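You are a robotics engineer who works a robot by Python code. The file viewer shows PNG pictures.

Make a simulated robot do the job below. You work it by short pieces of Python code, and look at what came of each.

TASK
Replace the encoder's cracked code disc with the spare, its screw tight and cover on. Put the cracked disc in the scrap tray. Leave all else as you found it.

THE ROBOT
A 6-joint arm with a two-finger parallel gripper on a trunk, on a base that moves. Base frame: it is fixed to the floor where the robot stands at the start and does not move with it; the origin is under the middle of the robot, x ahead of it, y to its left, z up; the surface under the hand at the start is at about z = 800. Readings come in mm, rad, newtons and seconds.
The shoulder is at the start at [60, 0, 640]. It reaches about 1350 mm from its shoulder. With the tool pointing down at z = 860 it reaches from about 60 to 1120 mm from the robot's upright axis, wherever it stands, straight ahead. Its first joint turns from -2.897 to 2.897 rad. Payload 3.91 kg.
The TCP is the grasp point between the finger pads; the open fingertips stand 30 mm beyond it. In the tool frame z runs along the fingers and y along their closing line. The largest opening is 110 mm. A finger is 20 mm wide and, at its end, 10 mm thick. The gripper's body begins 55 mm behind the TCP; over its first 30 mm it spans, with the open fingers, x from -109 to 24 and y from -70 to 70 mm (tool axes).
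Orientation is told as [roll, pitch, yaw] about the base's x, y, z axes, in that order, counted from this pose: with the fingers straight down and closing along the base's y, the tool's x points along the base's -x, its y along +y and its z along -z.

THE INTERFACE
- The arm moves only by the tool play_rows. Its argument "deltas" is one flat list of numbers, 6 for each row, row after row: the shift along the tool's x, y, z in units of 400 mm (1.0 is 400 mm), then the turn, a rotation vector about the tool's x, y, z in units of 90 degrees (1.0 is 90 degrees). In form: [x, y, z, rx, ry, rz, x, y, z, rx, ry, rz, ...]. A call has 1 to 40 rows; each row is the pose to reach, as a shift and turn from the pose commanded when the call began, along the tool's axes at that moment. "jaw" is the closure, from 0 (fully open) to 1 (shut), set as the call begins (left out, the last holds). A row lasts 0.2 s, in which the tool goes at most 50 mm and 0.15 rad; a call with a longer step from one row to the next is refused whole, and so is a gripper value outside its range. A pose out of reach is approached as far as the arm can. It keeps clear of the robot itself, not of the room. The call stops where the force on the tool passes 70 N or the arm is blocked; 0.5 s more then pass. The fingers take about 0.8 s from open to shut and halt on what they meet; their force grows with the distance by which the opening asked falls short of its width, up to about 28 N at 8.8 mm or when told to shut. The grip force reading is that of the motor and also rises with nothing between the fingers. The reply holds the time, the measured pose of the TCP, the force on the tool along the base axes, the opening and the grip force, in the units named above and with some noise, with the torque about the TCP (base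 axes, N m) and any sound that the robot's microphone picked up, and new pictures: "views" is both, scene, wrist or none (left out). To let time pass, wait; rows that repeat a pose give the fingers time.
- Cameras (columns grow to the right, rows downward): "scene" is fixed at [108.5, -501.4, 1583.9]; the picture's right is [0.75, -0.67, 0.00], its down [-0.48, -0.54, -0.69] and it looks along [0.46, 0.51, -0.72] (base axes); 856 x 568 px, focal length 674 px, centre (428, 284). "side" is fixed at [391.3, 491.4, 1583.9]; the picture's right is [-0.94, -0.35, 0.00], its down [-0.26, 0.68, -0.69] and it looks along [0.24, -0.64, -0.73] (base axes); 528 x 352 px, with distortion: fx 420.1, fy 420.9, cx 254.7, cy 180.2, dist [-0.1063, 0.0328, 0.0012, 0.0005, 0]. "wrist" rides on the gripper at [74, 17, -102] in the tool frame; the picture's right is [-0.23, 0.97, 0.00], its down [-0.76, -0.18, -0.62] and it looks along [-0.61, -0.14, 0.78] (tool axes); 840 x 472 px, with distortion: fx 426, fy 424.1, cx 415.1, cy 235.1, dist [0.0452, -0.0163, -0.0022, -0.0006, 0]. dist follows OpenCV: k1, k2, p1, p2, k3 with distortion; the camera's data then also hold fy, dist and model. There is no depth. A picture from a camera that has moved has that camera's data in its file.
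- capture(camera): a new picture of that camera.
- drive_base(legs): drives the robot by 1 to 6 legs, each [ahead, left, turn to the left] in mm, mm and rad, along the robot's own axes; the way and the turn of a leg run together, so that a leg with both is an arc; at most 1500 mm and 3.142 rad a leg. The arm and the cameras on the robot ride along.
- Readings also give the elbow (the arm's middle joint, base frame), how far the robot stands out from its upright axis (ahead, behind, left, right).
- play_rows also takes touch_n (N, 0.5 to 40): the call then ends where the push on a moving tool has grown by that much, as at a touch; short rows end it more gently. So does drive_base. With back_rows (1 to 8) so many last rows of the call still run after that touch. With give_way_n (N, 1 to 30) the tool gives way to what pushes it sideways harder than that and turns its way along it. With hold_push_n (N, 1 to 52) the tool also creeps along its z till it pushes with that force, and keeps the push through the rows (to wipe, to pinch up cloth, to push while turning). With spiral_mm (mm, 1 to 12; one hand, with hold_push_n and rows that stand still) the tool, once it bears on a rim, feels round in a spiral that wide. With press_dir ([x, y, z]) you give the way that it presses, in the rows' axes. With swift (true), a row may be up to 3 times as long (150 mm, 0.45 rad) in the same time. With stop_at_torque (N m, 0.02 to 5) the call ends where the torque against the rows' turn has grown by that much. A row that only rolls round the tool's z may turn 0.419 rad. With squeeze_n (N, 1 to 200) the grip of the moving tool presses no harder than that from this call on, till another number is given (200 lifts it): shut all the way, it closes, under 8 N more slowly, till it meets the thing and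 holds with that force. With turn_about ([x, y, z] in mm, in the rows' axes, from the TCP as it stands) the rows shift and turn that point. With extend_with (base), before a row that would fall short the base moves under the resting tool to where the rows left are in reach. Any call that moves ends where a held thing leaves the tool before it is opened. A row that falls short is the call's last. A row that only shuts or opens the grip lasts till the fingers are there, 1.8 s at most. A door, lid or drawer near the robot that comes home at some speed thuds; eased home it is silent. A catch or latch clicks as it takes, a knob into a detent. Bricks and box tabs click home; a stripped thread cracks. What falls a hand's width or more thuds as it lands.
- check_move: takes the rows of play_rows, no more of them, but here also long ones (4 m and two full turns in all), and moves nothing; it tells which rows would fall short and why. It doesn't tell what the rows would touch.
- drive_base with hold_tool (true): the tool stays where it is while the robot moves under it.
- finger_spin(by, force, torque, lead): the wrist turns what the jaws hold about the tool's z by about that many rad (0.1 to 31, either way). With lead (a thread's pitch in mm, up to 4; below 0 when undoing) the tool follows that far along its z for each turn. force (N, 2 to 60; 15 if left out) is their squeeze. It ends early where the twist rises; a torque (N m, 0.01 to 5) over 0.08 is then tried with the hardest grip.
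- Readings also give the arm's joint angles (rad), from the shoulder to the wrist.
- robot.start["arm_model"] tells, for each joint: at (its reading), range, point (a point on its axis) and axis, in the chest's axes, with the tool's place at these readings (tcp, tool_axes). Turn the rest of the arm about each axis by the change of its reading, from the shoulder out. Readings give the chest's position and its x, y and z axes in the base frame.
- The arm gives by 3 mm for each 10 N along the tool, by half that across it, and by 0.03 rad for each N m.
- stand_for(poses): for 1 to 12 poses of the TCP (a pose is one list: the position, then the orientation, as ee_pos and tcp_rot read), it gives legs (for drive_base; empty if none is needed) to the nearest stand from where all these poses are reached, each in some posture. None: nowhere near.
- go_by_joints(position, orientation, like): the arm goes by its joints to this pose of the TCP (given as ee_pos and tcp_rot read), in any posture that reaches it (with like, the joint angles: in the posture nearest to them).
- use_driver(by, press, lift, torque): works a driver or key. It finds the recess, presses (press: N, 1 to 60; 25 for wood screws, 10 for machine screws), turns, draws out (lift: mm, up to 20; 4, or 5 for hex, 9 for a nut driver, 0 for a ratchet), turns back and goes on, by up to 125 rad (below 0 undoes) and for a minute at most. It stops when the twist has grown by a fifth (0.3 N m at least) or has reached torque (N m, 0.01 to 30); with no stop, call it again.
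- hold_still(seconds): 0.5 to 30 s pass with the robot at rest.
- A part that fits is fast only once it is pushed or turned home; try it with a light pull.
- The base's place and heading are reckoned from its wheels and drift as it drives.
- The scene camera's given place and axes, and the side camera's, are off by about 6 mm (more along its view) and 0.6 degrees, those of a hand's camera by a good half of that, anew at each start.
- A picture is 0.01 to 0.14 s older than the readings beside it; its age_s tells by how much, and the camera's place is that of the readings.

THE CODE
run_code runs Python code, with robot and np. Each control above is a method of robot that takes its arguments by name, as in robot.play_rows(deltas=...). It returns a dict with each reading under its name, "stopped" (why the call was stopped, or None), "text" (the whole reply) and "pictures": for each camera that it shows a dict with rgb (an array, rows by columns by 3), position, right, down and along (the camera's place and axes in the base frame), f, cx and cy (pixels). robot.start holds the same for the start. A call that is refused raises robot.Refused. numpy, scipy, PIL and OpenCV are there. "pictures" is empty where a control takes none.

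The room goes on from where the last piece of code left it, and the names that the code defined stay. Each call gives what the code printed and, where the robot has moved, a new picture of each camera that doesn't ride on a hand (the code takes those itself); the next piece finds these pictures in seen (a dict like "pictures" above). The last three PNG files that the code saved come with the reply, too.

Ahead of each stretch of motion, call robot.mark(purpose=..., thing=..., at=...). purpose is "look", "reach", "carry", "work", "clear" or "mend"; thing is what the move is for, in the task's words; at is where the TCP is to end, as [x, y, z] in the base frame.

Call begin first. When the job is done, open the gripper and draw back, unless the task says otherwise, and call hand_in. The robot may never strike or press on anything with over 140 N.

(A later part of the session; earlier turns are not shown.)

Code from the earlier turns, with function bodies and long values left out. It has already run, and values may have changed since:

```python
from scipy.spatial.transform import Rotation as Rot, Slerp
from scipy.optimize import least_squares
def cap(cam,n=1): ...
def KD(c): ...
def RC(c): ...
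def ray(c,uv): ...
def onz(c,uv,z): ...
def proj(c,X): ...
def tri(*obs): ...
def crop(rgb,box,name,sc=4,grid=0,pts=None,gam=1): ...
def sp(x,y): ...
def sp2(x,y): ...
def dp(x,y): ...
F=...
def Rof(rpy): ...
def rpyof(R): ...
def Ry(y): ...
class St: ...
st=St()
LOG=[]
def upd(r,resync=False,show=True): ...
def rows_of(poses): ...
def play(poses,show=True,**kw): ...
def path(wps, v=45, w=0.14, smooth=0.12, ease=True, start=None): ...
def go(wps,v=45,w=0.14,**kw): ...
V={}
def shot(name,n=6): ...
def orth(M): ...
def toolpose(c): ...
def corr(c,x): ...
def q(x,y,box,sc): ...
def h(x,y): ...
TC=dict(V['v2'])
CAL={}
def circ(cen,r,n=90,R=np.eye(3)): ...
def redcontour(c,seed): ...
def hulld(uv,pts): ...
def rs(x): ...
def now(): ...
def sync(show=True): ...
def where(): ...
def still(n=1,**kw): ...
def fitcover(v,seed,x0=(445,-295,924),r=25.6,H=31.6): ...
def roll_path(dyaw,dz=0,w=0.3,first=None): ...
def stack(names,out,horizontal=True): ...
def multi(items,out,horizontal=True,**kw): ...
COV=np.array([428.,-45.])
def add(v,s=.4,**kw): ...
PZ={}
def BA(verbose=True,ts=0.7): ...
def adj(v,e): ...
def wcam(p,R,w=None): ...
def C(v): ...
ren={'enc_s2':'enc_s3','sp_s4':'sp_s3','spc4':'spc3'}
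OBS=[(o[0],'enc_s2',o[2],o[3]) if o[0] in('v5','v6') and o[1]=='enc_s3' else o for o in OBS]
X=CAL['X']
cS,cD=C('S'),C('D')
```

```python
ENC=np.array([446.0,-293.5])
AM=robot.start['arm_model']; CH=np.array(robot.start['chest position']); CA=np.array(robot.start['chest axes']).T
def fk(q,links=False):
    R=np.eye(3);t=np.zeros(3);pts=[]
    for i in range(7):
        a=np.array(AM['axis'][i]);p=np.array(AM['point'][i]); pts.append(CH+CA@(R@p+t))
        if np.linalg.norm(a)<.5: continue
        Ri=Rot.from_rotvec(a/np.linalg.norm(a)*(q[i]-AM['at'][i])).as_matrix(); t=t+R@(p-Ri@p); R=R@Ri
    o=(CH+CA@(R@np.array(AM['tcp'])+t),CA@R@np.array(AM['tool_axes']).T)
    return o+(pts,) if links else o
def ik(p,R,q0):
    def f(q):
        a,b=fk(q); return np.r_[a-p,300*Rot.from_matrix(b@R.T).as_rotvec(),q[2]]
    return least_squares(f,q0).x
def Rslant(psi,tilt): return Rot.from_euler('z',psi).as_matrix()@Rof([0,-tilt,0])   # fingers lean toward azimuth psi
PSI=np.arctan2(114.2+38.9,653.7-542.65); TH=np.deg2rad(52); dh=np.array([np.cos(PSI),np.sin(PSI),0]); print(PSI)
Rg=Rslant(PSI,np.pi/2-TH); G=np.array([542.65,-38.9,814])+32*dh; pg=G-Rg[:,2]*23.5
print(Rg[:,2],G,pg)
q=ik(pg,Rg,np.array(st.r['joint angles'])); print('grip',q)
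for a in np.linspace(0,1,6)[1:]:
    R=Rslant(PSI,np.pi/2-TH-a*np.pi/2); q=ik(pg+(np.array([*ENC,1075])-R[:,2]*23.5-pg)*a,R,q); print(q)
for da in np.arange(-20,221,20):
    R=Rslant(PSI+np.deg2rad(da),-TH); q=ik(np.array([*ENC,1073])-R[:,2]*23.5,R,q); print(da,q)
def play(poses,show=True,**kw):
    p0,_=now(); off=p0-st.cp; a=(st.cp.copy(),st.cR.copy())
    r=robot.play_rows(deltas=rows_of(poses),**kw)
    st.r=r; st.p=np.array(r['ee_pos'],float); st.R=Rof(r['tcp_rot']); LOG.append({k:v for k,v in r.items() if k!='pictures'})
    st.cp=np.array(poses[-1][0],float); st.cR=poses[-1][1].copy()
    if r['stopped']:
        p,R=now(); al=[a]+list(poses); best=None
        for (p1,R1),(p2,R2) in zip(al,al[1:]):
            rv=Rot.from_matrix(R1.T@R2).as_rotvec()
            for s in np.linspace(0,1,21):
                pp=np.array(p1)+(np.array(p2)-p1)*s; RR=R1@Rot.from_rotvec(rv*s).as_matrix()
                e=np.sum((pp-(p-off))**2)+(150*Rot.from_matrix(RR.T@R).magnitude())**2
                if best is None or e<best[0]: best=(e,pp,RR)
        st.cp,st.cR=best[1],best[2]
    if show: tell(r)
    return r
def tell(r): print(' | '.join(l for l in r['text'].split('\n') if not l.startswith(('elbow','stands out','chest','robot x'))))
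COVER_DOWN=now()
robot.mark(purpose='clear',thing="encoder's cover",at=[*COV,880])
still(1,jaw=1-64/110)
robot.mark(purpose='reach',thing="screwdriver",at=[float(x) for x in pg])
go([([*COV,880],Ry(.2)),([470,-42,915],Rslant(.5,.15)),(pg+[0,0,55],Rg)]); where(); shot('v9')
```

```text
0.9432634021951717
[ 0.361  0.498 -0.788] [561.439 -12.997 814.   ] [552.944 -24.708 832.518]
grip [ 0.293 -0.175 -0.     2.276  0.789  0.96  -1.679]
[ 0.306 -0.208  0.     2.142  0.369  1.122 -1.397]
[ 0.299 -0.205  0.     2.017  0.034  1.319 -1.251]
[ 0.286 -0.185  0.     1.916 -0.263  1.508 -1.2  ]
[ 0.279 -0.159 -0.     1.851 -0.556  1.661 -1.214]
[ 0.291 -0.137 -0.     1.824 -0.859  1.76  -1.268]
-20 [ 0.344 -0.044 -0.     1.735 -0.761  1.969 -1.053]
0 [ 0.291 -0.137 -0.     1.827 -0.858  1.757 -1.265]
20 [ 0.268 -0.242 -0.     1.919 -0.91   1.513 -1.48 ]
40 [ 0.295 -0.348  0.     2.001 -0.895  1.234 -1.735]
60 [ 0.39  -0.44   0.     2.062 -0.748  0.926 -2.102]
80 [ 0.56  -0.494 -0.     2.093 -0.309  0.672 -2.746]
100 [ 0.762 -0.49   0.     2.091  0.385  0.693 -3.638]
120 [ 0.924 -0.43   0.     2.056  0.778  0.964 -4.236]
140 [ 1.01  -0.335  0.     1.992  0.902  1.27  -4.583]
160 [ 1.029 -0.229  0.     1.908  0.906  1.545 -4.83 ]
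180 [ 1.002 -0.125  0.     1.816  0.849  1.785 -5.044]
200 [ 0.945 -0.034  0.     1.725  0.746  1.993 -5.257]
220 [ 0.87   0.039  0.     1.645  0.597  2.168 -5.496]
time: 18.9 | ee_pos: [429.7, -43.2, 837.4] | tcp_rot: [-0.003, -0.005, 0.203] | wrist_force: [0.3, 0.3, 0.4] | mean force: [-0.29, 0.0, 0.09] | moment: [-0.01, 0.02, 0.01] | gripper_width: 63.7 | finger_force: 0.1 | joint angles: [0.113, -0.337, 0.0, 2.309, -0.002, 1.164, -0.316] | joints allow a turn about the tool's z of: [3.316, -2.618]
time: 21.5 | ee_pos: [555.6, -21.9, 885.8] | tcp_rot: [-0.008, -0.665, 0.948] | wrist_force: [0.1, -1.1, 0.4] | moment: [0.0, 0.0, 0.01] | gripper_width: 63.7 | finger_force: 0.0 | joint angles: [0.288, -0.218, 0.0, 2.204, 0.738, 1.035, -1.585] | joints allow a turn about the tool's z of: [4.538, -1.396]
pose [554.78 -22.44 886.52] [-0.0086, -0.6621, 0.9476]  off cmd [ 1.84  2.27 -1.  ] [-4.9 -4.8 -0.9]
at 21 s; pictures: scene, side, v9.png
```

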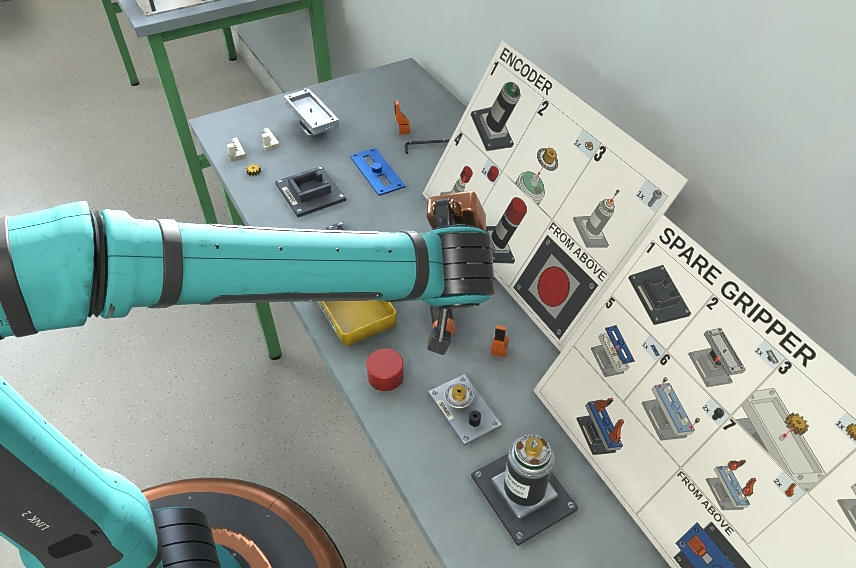

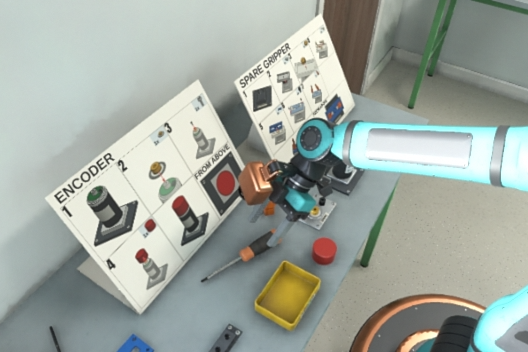

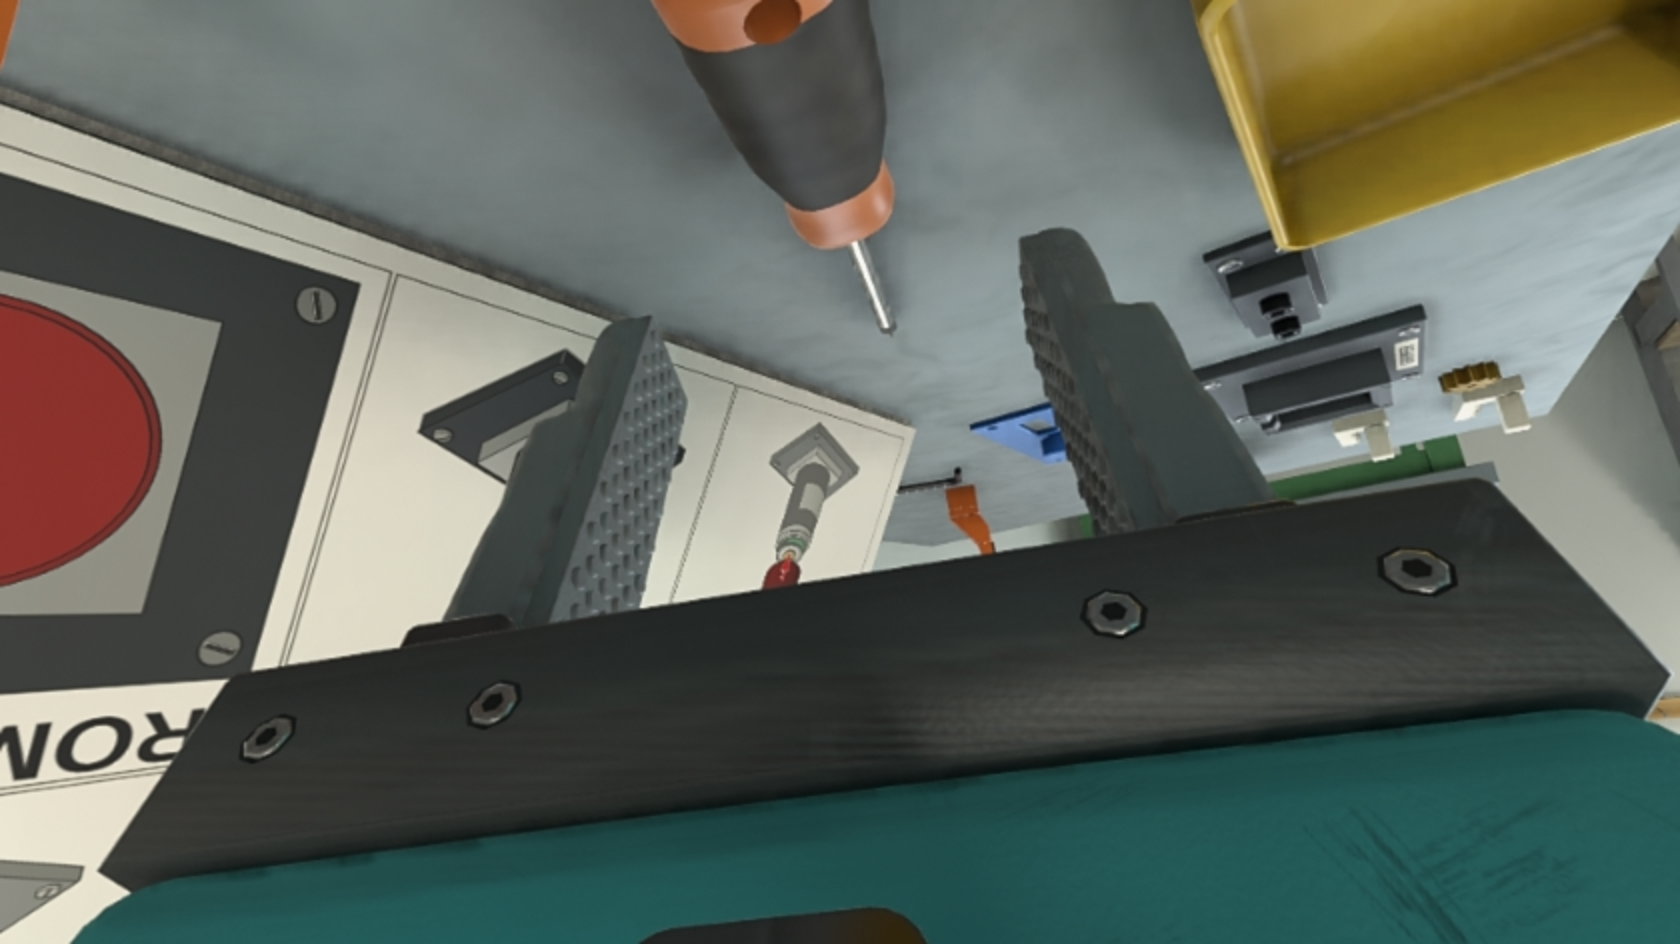

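```python
add('v9',tip=(891,336.5)); add('v9',s=1.,hole=(773,19))
OBS+=[('S','shc',(424.0,193.5),.8),('v9','shc',h(915,428),.8),('D','shc',(141,314),.8)]
OBS+=[('S','ks1',sp2(353,116),.5),('D','ks1',dp(239,1244),.5),('v9','ks1',h(1229,266),.5)]
OBS+=[('S','tray2',F['tray2'][0],1),('D','tray2',F['tray2'][1],1),('v9','tray2',h(1288,246),1.5)]
BA(); X=CAL['X']
multi([(V['v9']['rgb'],(380,80,470,180),10)],'a.png',grid=10)
t=corr(TC,CAL['w'])
for u in((240,675),(1480,480),(100,870),(1668,670)): print([onz(t,h(*u),z).round() for z in(-55,-60,-68,-72)])
```

```text
cost 22.83967221666321 96
w [-1.718  2.438 -1.187] [-1.788 -0.825 -1.82 ] [0.453 0.407 0.427] [2.508 2.514 1.999]
enc_s1 [ 418.34 -241.51  806.86] [0.51 0.5  1.12]
enc_s2 [ 399.83 -329.55  807.84] [0.54 0.65 1.5 ]
enc_s3 [ 473.56 -344.84  807.56] [0.53 0.65 1.2 ]
enc_s4 [ 492.77 -257.9   806.96] [0.51 0.5  1.06]
hole [542.73 -38.04 829.62] [0.98 0.97 1.24]
hub [ 478.6  -142.63  823.33] [0.43 0.43 0.7 ]
ks1 [559.67 186.74 801.12] [1.09 1.87 1.26]
post [ 469.74 -182.5   818.1 ] [0.41 0.47 0.75]
shc [737.46 225.06 799.84] [2.19 2.43 1.74]
sp_s1 [ 461.67 -112.77  803.94] [0.44 0.42 0.75]
sp_s2 [ 506.54 -122.53  802.97] [0.49 0.5  1.1 ]
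sp_s3 [ 489.33 -202.29  803.56] [0.47 0.46 0.88]
sp_s4 [ 444.57 -192.51  804.22] [0.39 0.44 0.77]
spc1 [ 456.7  -104.68  802.21] [0.46 0.42 0.77]
spc3 [ 494.42 -209.64  802.47] [0.48 0.46 0.95]
spc4 [ 436.67 -197.34  802.33] [0.39 0.45 0.78]
tip [653.99 114.83 803.45] [1.44 1.62 1.25]
tray2 [527.46 131.49 825.23] [1.13 2.12 1.4 ]
v1 [ 0.41 -0.14 -0.2 ] [-0.2 -0.7  0.2] true-cmd [-1.91 -1.61  1.53]
v2 [-0.01  1.19 -0.24] [1.4 0.  0.6] true-cmd [-1.52 -1.42  1.3 ]
v3 [ 0.19 -0.13  0.56] [ 0.1 -0.1  0. ] true-cmd [0.8  1.62 0.5 ]
v5 [ 0.45 -0.24  0.35] [ 0.2 -0.7 -1.7] true-cmd [ 0.88  1.34 -0.45]
v6 [-0.21 -0.13 -0.16] [-0.3  0.4  0.9] true-cmd [ 1.59  1.92 -0.25]
v7 [-0.06 -0.1   0.2 ] [ 0.2 -0.4 -0.4] true-cmd [-0.24  2.85 -1.12]
v8 [-0.16  0.4  -0.15] [ 0.1  0.4 -0.1] true-cmd [ 1.95  1.53 -0.54]
v9 [-0.52 -0.66 -0.3 ] [-0.1  0.3  0.1] true-cmd [ 1.32  1.61 -1.3 ]
tool [-0.494 -0.334 -0.079  0.429 -0.003 -0.119  0.83   0.22 ]
[array([ 24., -51., -55.]), array([ 29., -45., -60.]), array([ 37., -34., -68.]), array([ 41., -28., -72.])]
[array([ 23.,  53., -55.]), array([ 28.,  49., -60.]), array([ 36.,  43., -68.]), array([ 41.,  40., -72.])]
[array([ -4., -89., -55.]), array([  4., -79., -60.]), array([ 16., -62., -68.]), array([ 23., -53., -72.])]
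[array([ -4.,  74., -55.]), array([  4.,  68., -60.]), array([ 16.,  58., -68.]), array([ 23.,  54., -72.])]
at 21 s; pictures: a.png
```

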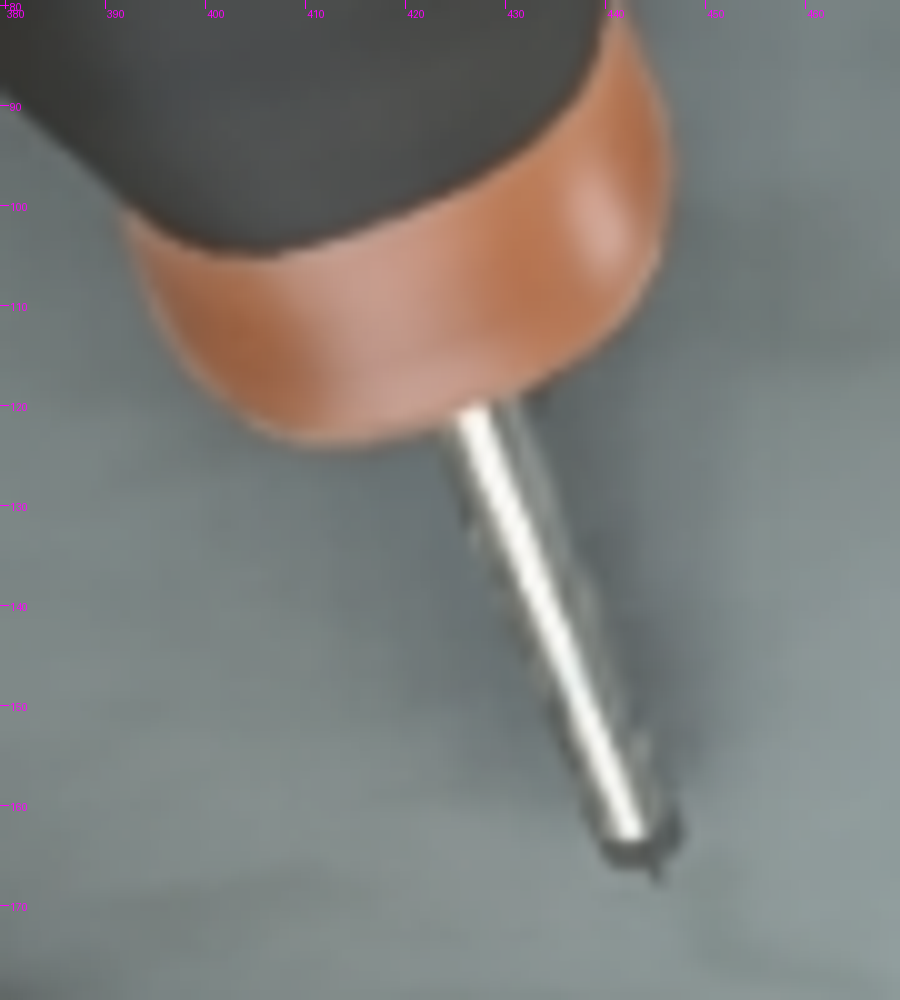

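```python
cS,cD,c9=C('S'),C('D'),C('v9')
lines=[(cS,[q_ for q_ in [(415+157/11-.5,238+78/11-.5),(415+164/11-.5,238+130/11-.5),(415+226/11-.5,238+490/11-.5),(415+243/11-.5,238+560/11-.5),(415+316/11-.5,238+985/11-.5)]]),
(cD,[(195+(x-605)/9-.5,222+y/9-.5) for x,y in [(661,536),(715,505),(1005,328),(1115,258),(1318,136)]]),
(c9,[(380+x/10-.5,80+y/10-.5) for x,y in [(659,881),(637,820),(484,412)]])]
def dline(c,A,B,uv):
    o,d=ray(c,uv); n=np.cross(d,B-A); return (A-o)@n/np.linalg.norm(n)
nl=np.array([dh[1],-dh[0],0])
def AB(x): return X['tip']+nl*x[0]+[0,0,x[1]],X['hole']+nl*x[2]+[0,0,x[3]]
s=least_squares(lambda x:[dline(c,*AB(x),u)*(3 if c is c9 else 1) for c,us in lines for u in us],[0,0,0,-15]); print(AB(s.x),s.fun)
A,B=AB(s.x)
for u in((655,0),(680,42),(750,165),(868,0),(886,105),(786,208),(893,185)): print(dline(c9,A,B,h(*u)))
```

```text
(array([653.653, 115.071, 803.985]), array([544.734, -39.491, 815.333])) [ 0.205 -0.127 -0.369  0.281 -0.035  0.158 -0.206 -0.177  0.376 -0.163
  0.046 -0.104  0.077]
15.829767576188575
15.587264559960843
15.20168915935872
-15.830076686021966
-15.169224175874602
12.675023958232556
-12.881619525384497
at 21 s; pictures: none, as the robot has not moved
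```

```python
DA,DB=A.copy(),B.copy(); dd=(A-B)/np.linalg.norm(A-B); PSI=np.arctan2(dd[1],dd[0]); SL=-np.arcsin(dd[2])
G=B+32*dd; Rg=Rslant(PSI,np.pi/2-TH-SL); pg=G-Rg[:,2]*23.5
st.cp=st.cp+[1.3,1.6,-0.8]; st.cR=Rot.from_rotvec([-.003,-.004,0]).as_matrix()@st.cR
robot.mark(purpose='reach',thing="screwdriver",at=[float(x) for x in pg])
go([(pg,Rg)],v=18,jaw=1-50/110); where(); shot('v10')
t=corr(TC,CAL['w']); p,R=now()
print(R.T@(G-p),R.T@(A-p))
crop(V['v10']['rgb'],(300,60,560,300),'a.png',4,20,pts=proj(C('v10'),[A,B,G]))
```

```text
time: 22.7 | ee_pos: [554.8, -23.9, 832.4] | tcp_rot: [0.003, -0.607, 0.95] | wrist_force: [1.1, 0.1, -0.3] | moment: [-0.02, -0.02, -0.01] | gripper_width: 50.0 | finger_force: 0.1 | joint angles: [0.272, -0.175, 0.0, 2.26, 0.716, 0.962, -1.62] | joints allow a turn about the tool's z of: [4.538, -1.396]
pose [554.93 -24.24 832.92] [0.0055, -0.6072, 0.9493]  off cmd [-0.53  0.04  0.15] [ 5.8  1.4 -4.5]
[-0.045 -0.481 23.777] [-123.71     0.178  121.189]
at 23 s; pictures: scene, side, v10.png, a.png
```

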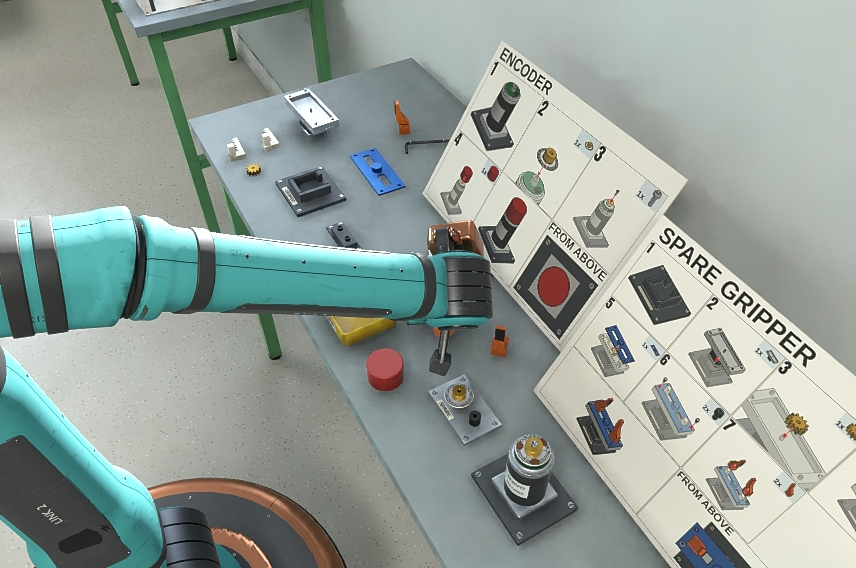

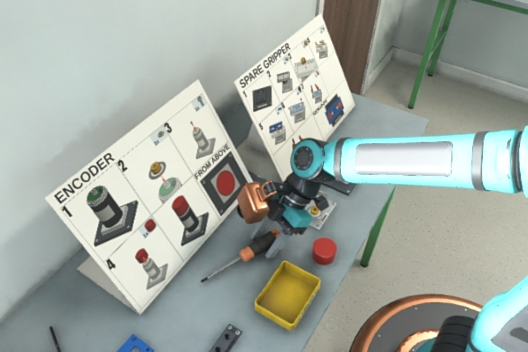

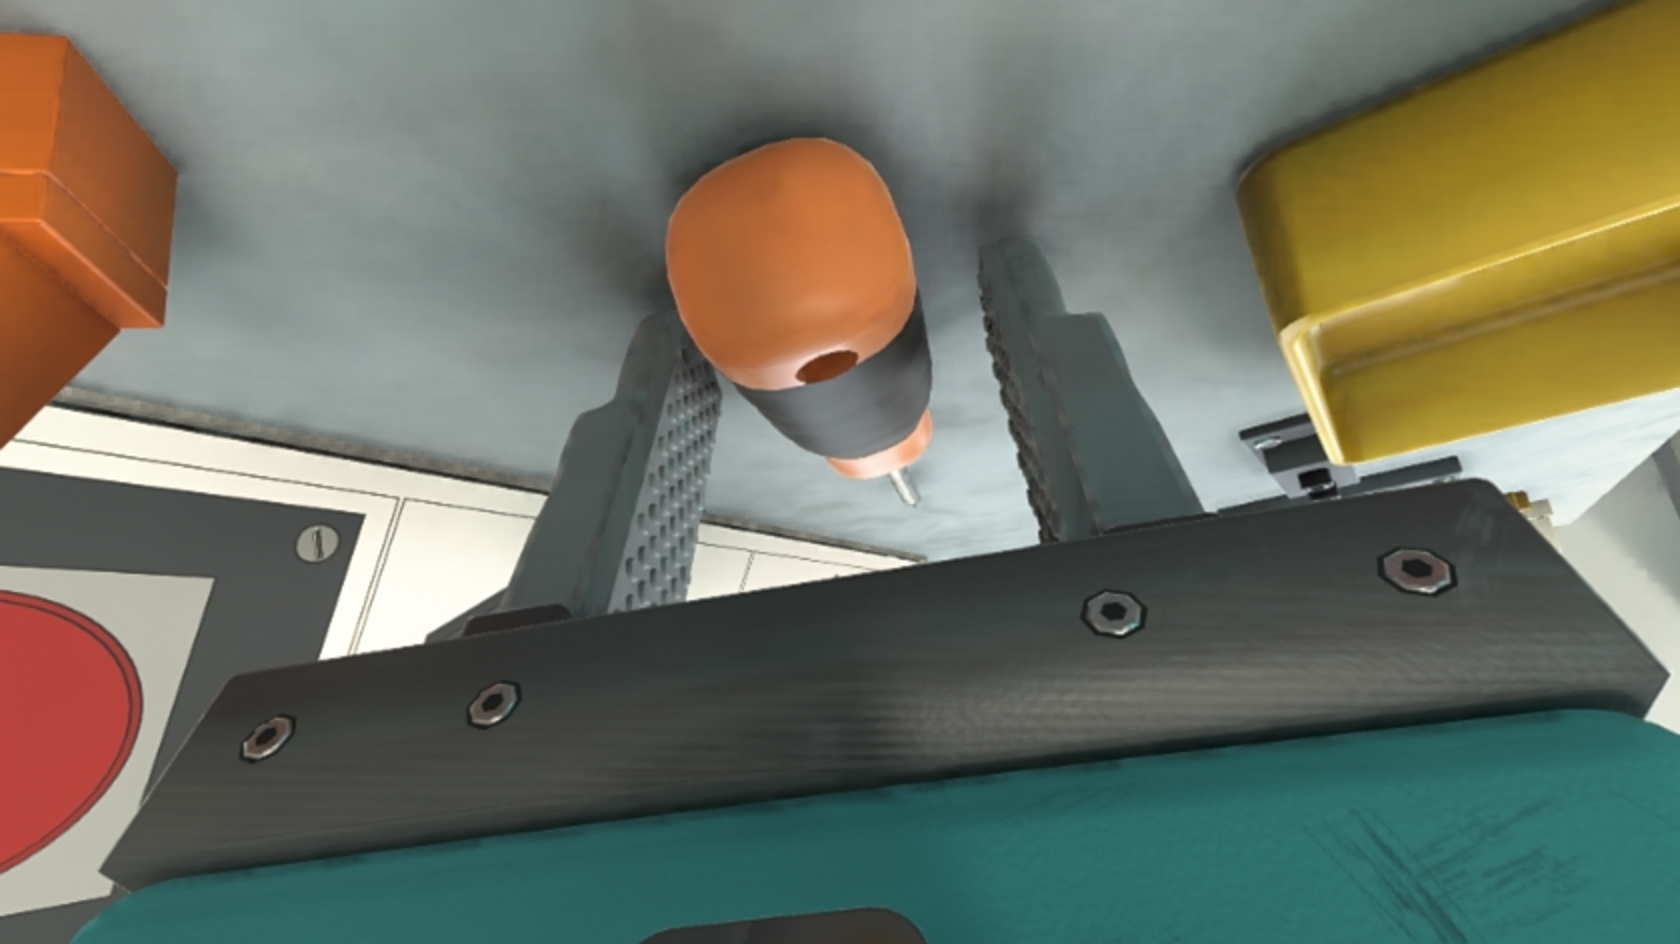

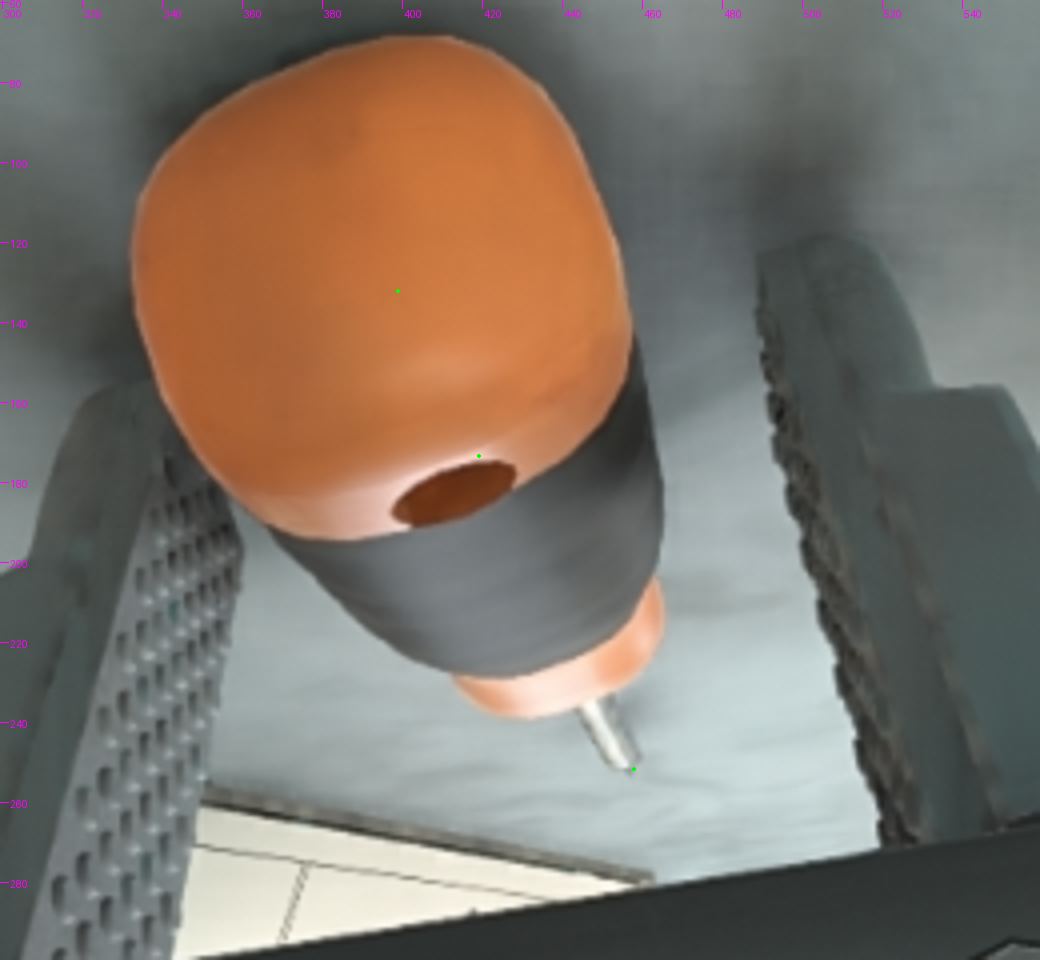

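```python
DRV_PICK=(st.cp.copy(),st.cR.copy()); DRV_PICK_TRUE=now()
still(1,jaw=1.0); where(); shot('v11')
gT=np.array([0,0,23.5]); tipT=np.array([-123.8,0,121.0]); axT=(tipT-gT)/np.linalg.norm(tipT-gT); LD=np.linalg.norm(tipT-gT)
def Rup(psi,ax=None):
    R=Rslant(psi,-TH); a=R@(axT if ax is None else ax); n=np.cross(a,[0,0,-1.]); return Rot.from_rotvec(n/np.linalg.norm(n)*np.arcsin(np.linalg.norm(n))).as_matrix()@R
def atG(g,R): return (np.array(g,float)-R@gT,R)
def atTip(t,R): return (np.array(t,float)-R@tipT,R)
t0=np.pi/2-TH-SL; PS0=PSI-np.deg2rad(10)
wps=[atG(G+[0,0,50],Rg),atG([540,-60,990],Rslant(PSI,t0-.52)),atG([490,-190,1090],Rslant(PSI-.1,t0-1.13)),atTip([ENC[0]-8,ENC[1]+9,935],Rup(PS0))]
ps=path(wps,v=40,w=.13); print(robot.check_move(deltas=rows_of(ps))['text']); print(np.array([p+R@tipT for p,R in ps]).round())
robot.mark(purpose='carry',thing="screwdriver",at=[float(x) for x in wps[-1][0]])
play(ps); where(); shot('v12',10)
V['S5']=cap('scene',8); V['D5']=cap('side',8)
p,R=now(); tp=p+R@tipT
crop(V['v12']['rgb'],(410,205,500,290),'t0.bmp',9,10,pts=proj(C('v12'),[tp,[*ENC,918.5]]))
crop(V['S5']['rgb'],(500,360,570,470),'t1.bmp',7,10,pts=proj(C('S5'),[tp,tp-R@axT*80,[*ENC,918.5]]))
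crop(V['D5']['rgb'],(330,105,370,160),'t2.bmp',10,10,pts=proj(C('D5'),[tp,tp-R@axT*80,[*ENC,918.5]]))
stack(['t0.bmp','t1.bmp','t2.bmp'],'a.png')
```

```text
time: 23.4 | ee_pos: [554.5, -23.7, 832.5] | tcp_rot: [0.005, -0.607, 0.95] | wrist_force: [0.0, 0.9, 0.6] | mean force: [0.1, 0.2, 0.24] | moment: [0.02, -0.01, 0.01] | gripper_width: 32.9 | finger_force: 28.2 | joint angles: [0.272, -0.175, 0.0, 2.26, 0.716, 0.963, -1.618] | joints allow a turn about the tool's z of: [4.538, -1.396]
pose [554.6  -24.15 832.93] [0.0069, -0.6067, 0.9482]  off cmd [-0.86  0.13  0.16] [ 6.1  2.7 -4.7]
every row is in reach
[[ 654.  115.  823.]
 [ 652.  111.  855.]
 [ 645.   98.  867.]
 [ 635.   82.  879.]
 [ 625.   63.  892.]
 [ 612.   37.  902.]
 [ 596.   -0.  909.]
 [ 578.  -40.  915.]
 [ 559.  -82.  925.]
 [ 539. -124.  935.]
 [ 514. -168.  939.]
 [ 484. -215.  936.]
 [ 453. -261.  935.]
 [ 438. -284.  935.]]
time: 26.8 | ee_pos: [449.3, -271.4, 1107.3] | tcp_rot: [0.003, 0.903, 0.786] | wrist_force: [1.0, -0.2, -1.3] | moment: [0.02, -0.01, 0.02] | gripper_width: 32.8 | finger_force: 28.3 | joint angles: [0.304, -0.12, 0.0, 1.772, -0.82, 1.89, -1.192] | joints allow a turn about the tool's z of: [3.665, -1.396]
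pose [ 448.97 -271.56 1106.12] [0.0025, 0.9033, 0.7845]  off cmd [-2.13 -0.08 -1.01] [1.4 0.8 0.1]
at 27 s; pictures: scene, side, v11.png, v12.png, a.png
```

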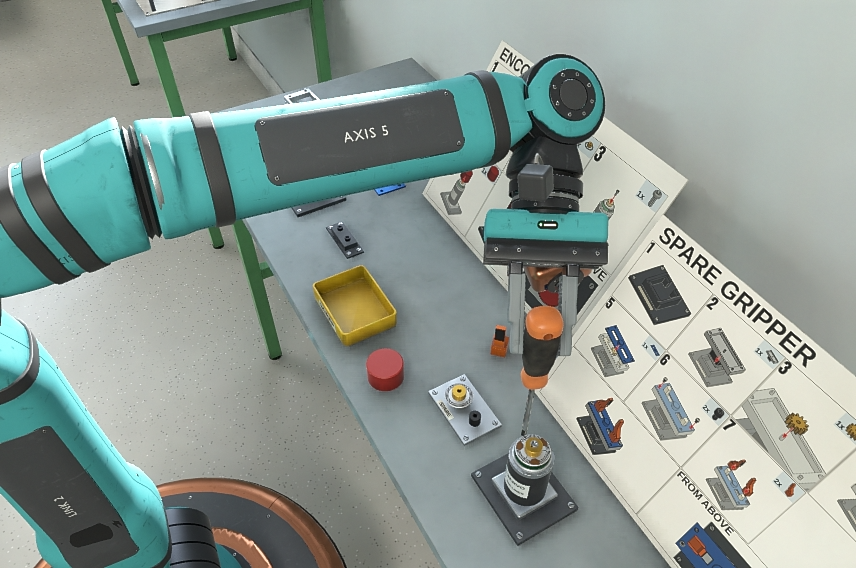

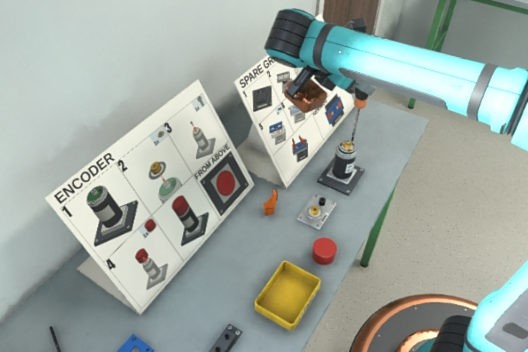

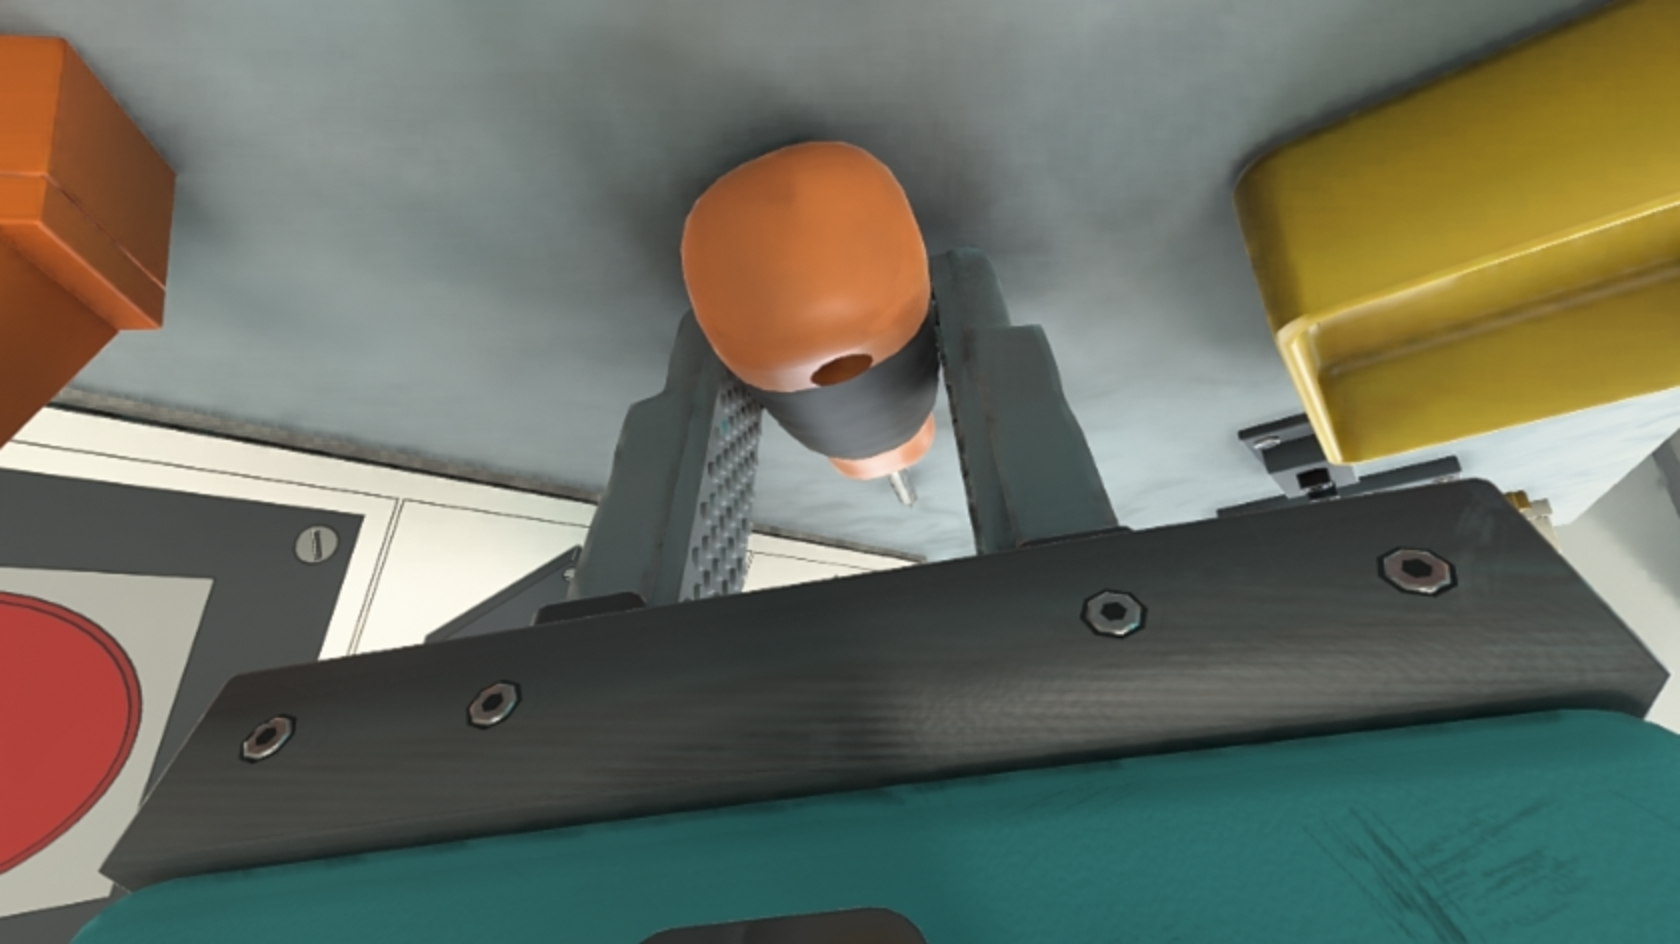

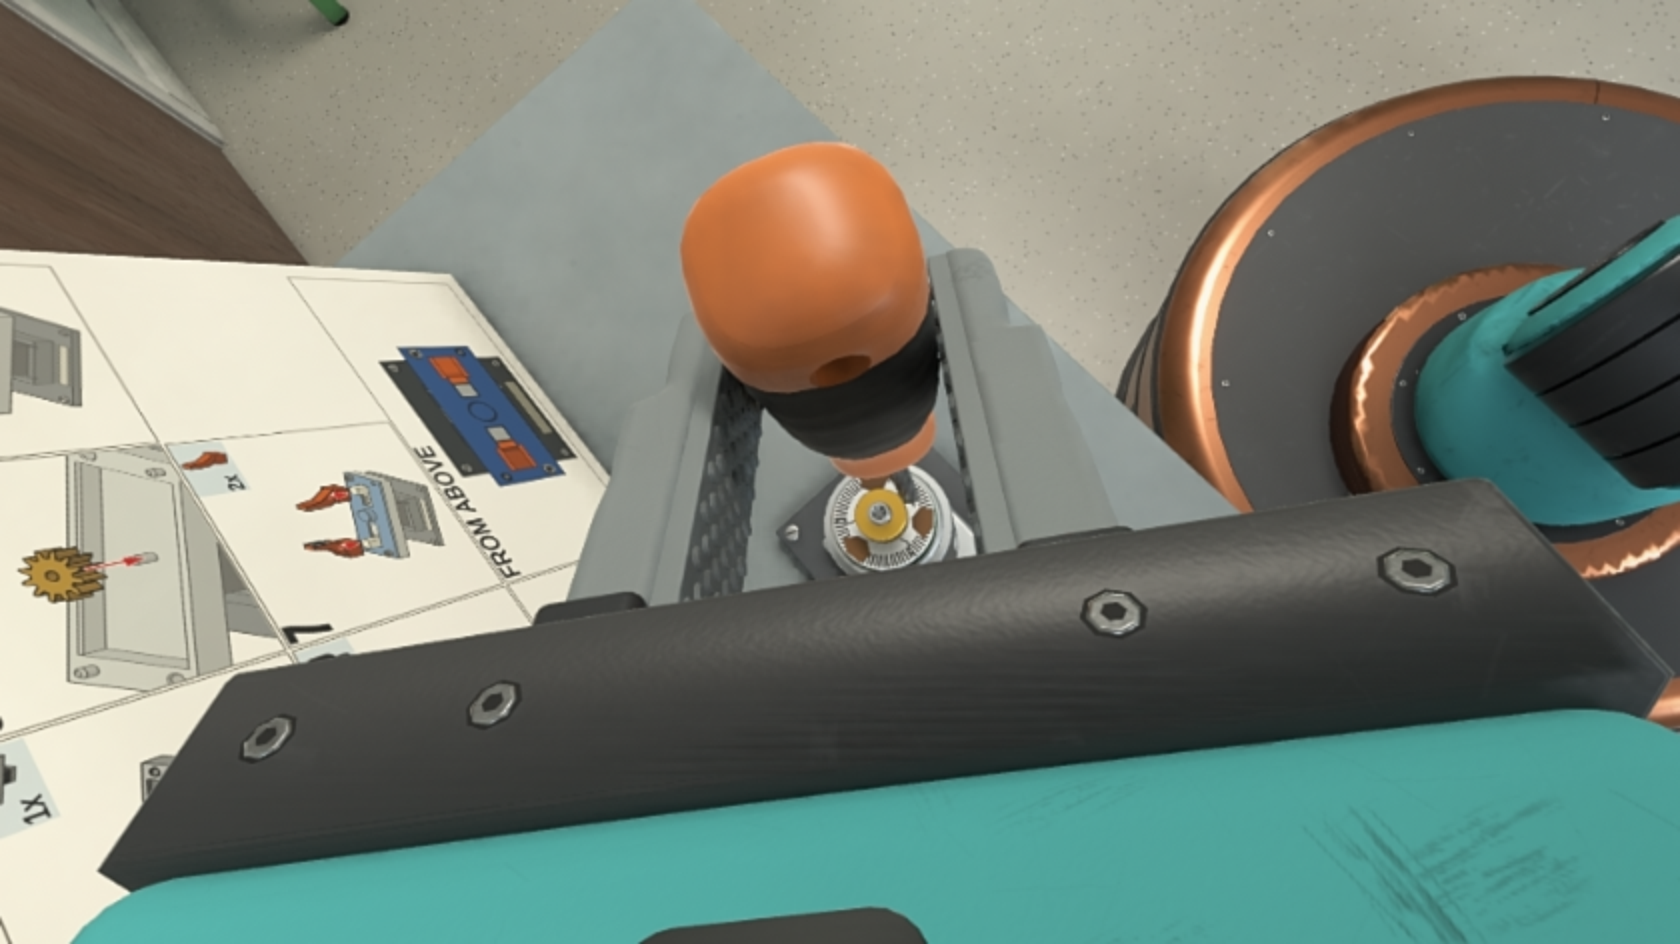

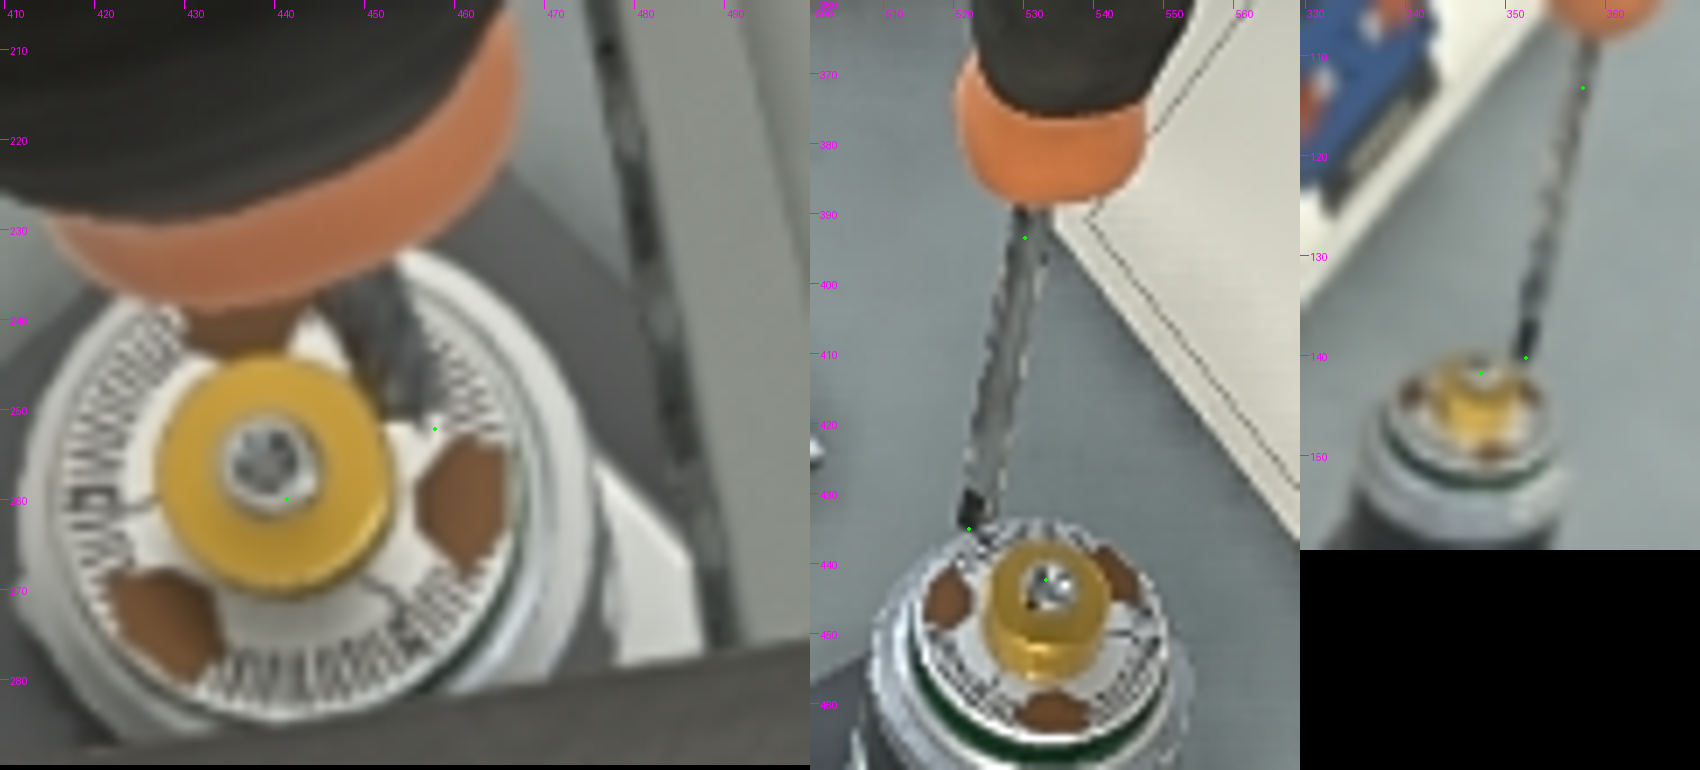

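```python
where(); shot('v12',12); V['S5']=cap('scene',12); V['D5']=cap('side',12)
crop(V['v11']['rgb'],(440,230,470,260),'t0.bmp',20,5)
crop(V['v12']['rgb'],(424,230,464,274),'t1.bmp',20,5)
stack(['t0.bmp','t1.bmp'],'a.png')
crop(V['S5']['rgb'],(514,420,546,456),'t1.bmp',20,5)
crop(V['D5']['rgb'],(338,128,360,152),'t2.bmp',30,5)
stack(['t1.bmp','t2.bmp'],'b.png')
print(proj(C('v12'),[CAL['X']['enc_s3'],[*ENC,918.5]]),h(791,534))
```

```text
pose [ 448.97 -271.56 1106.12] [0.0025, 0.9033, 0.7845]  off cmd [-2.13 -0.08 -1.01] [1.4 0.8 0.1]
[[397.704 269.96 ]
 [441.357 259.938]] (395.0, 266.5)
at 27 s; pictures: v12.png, a.png, b.png
```

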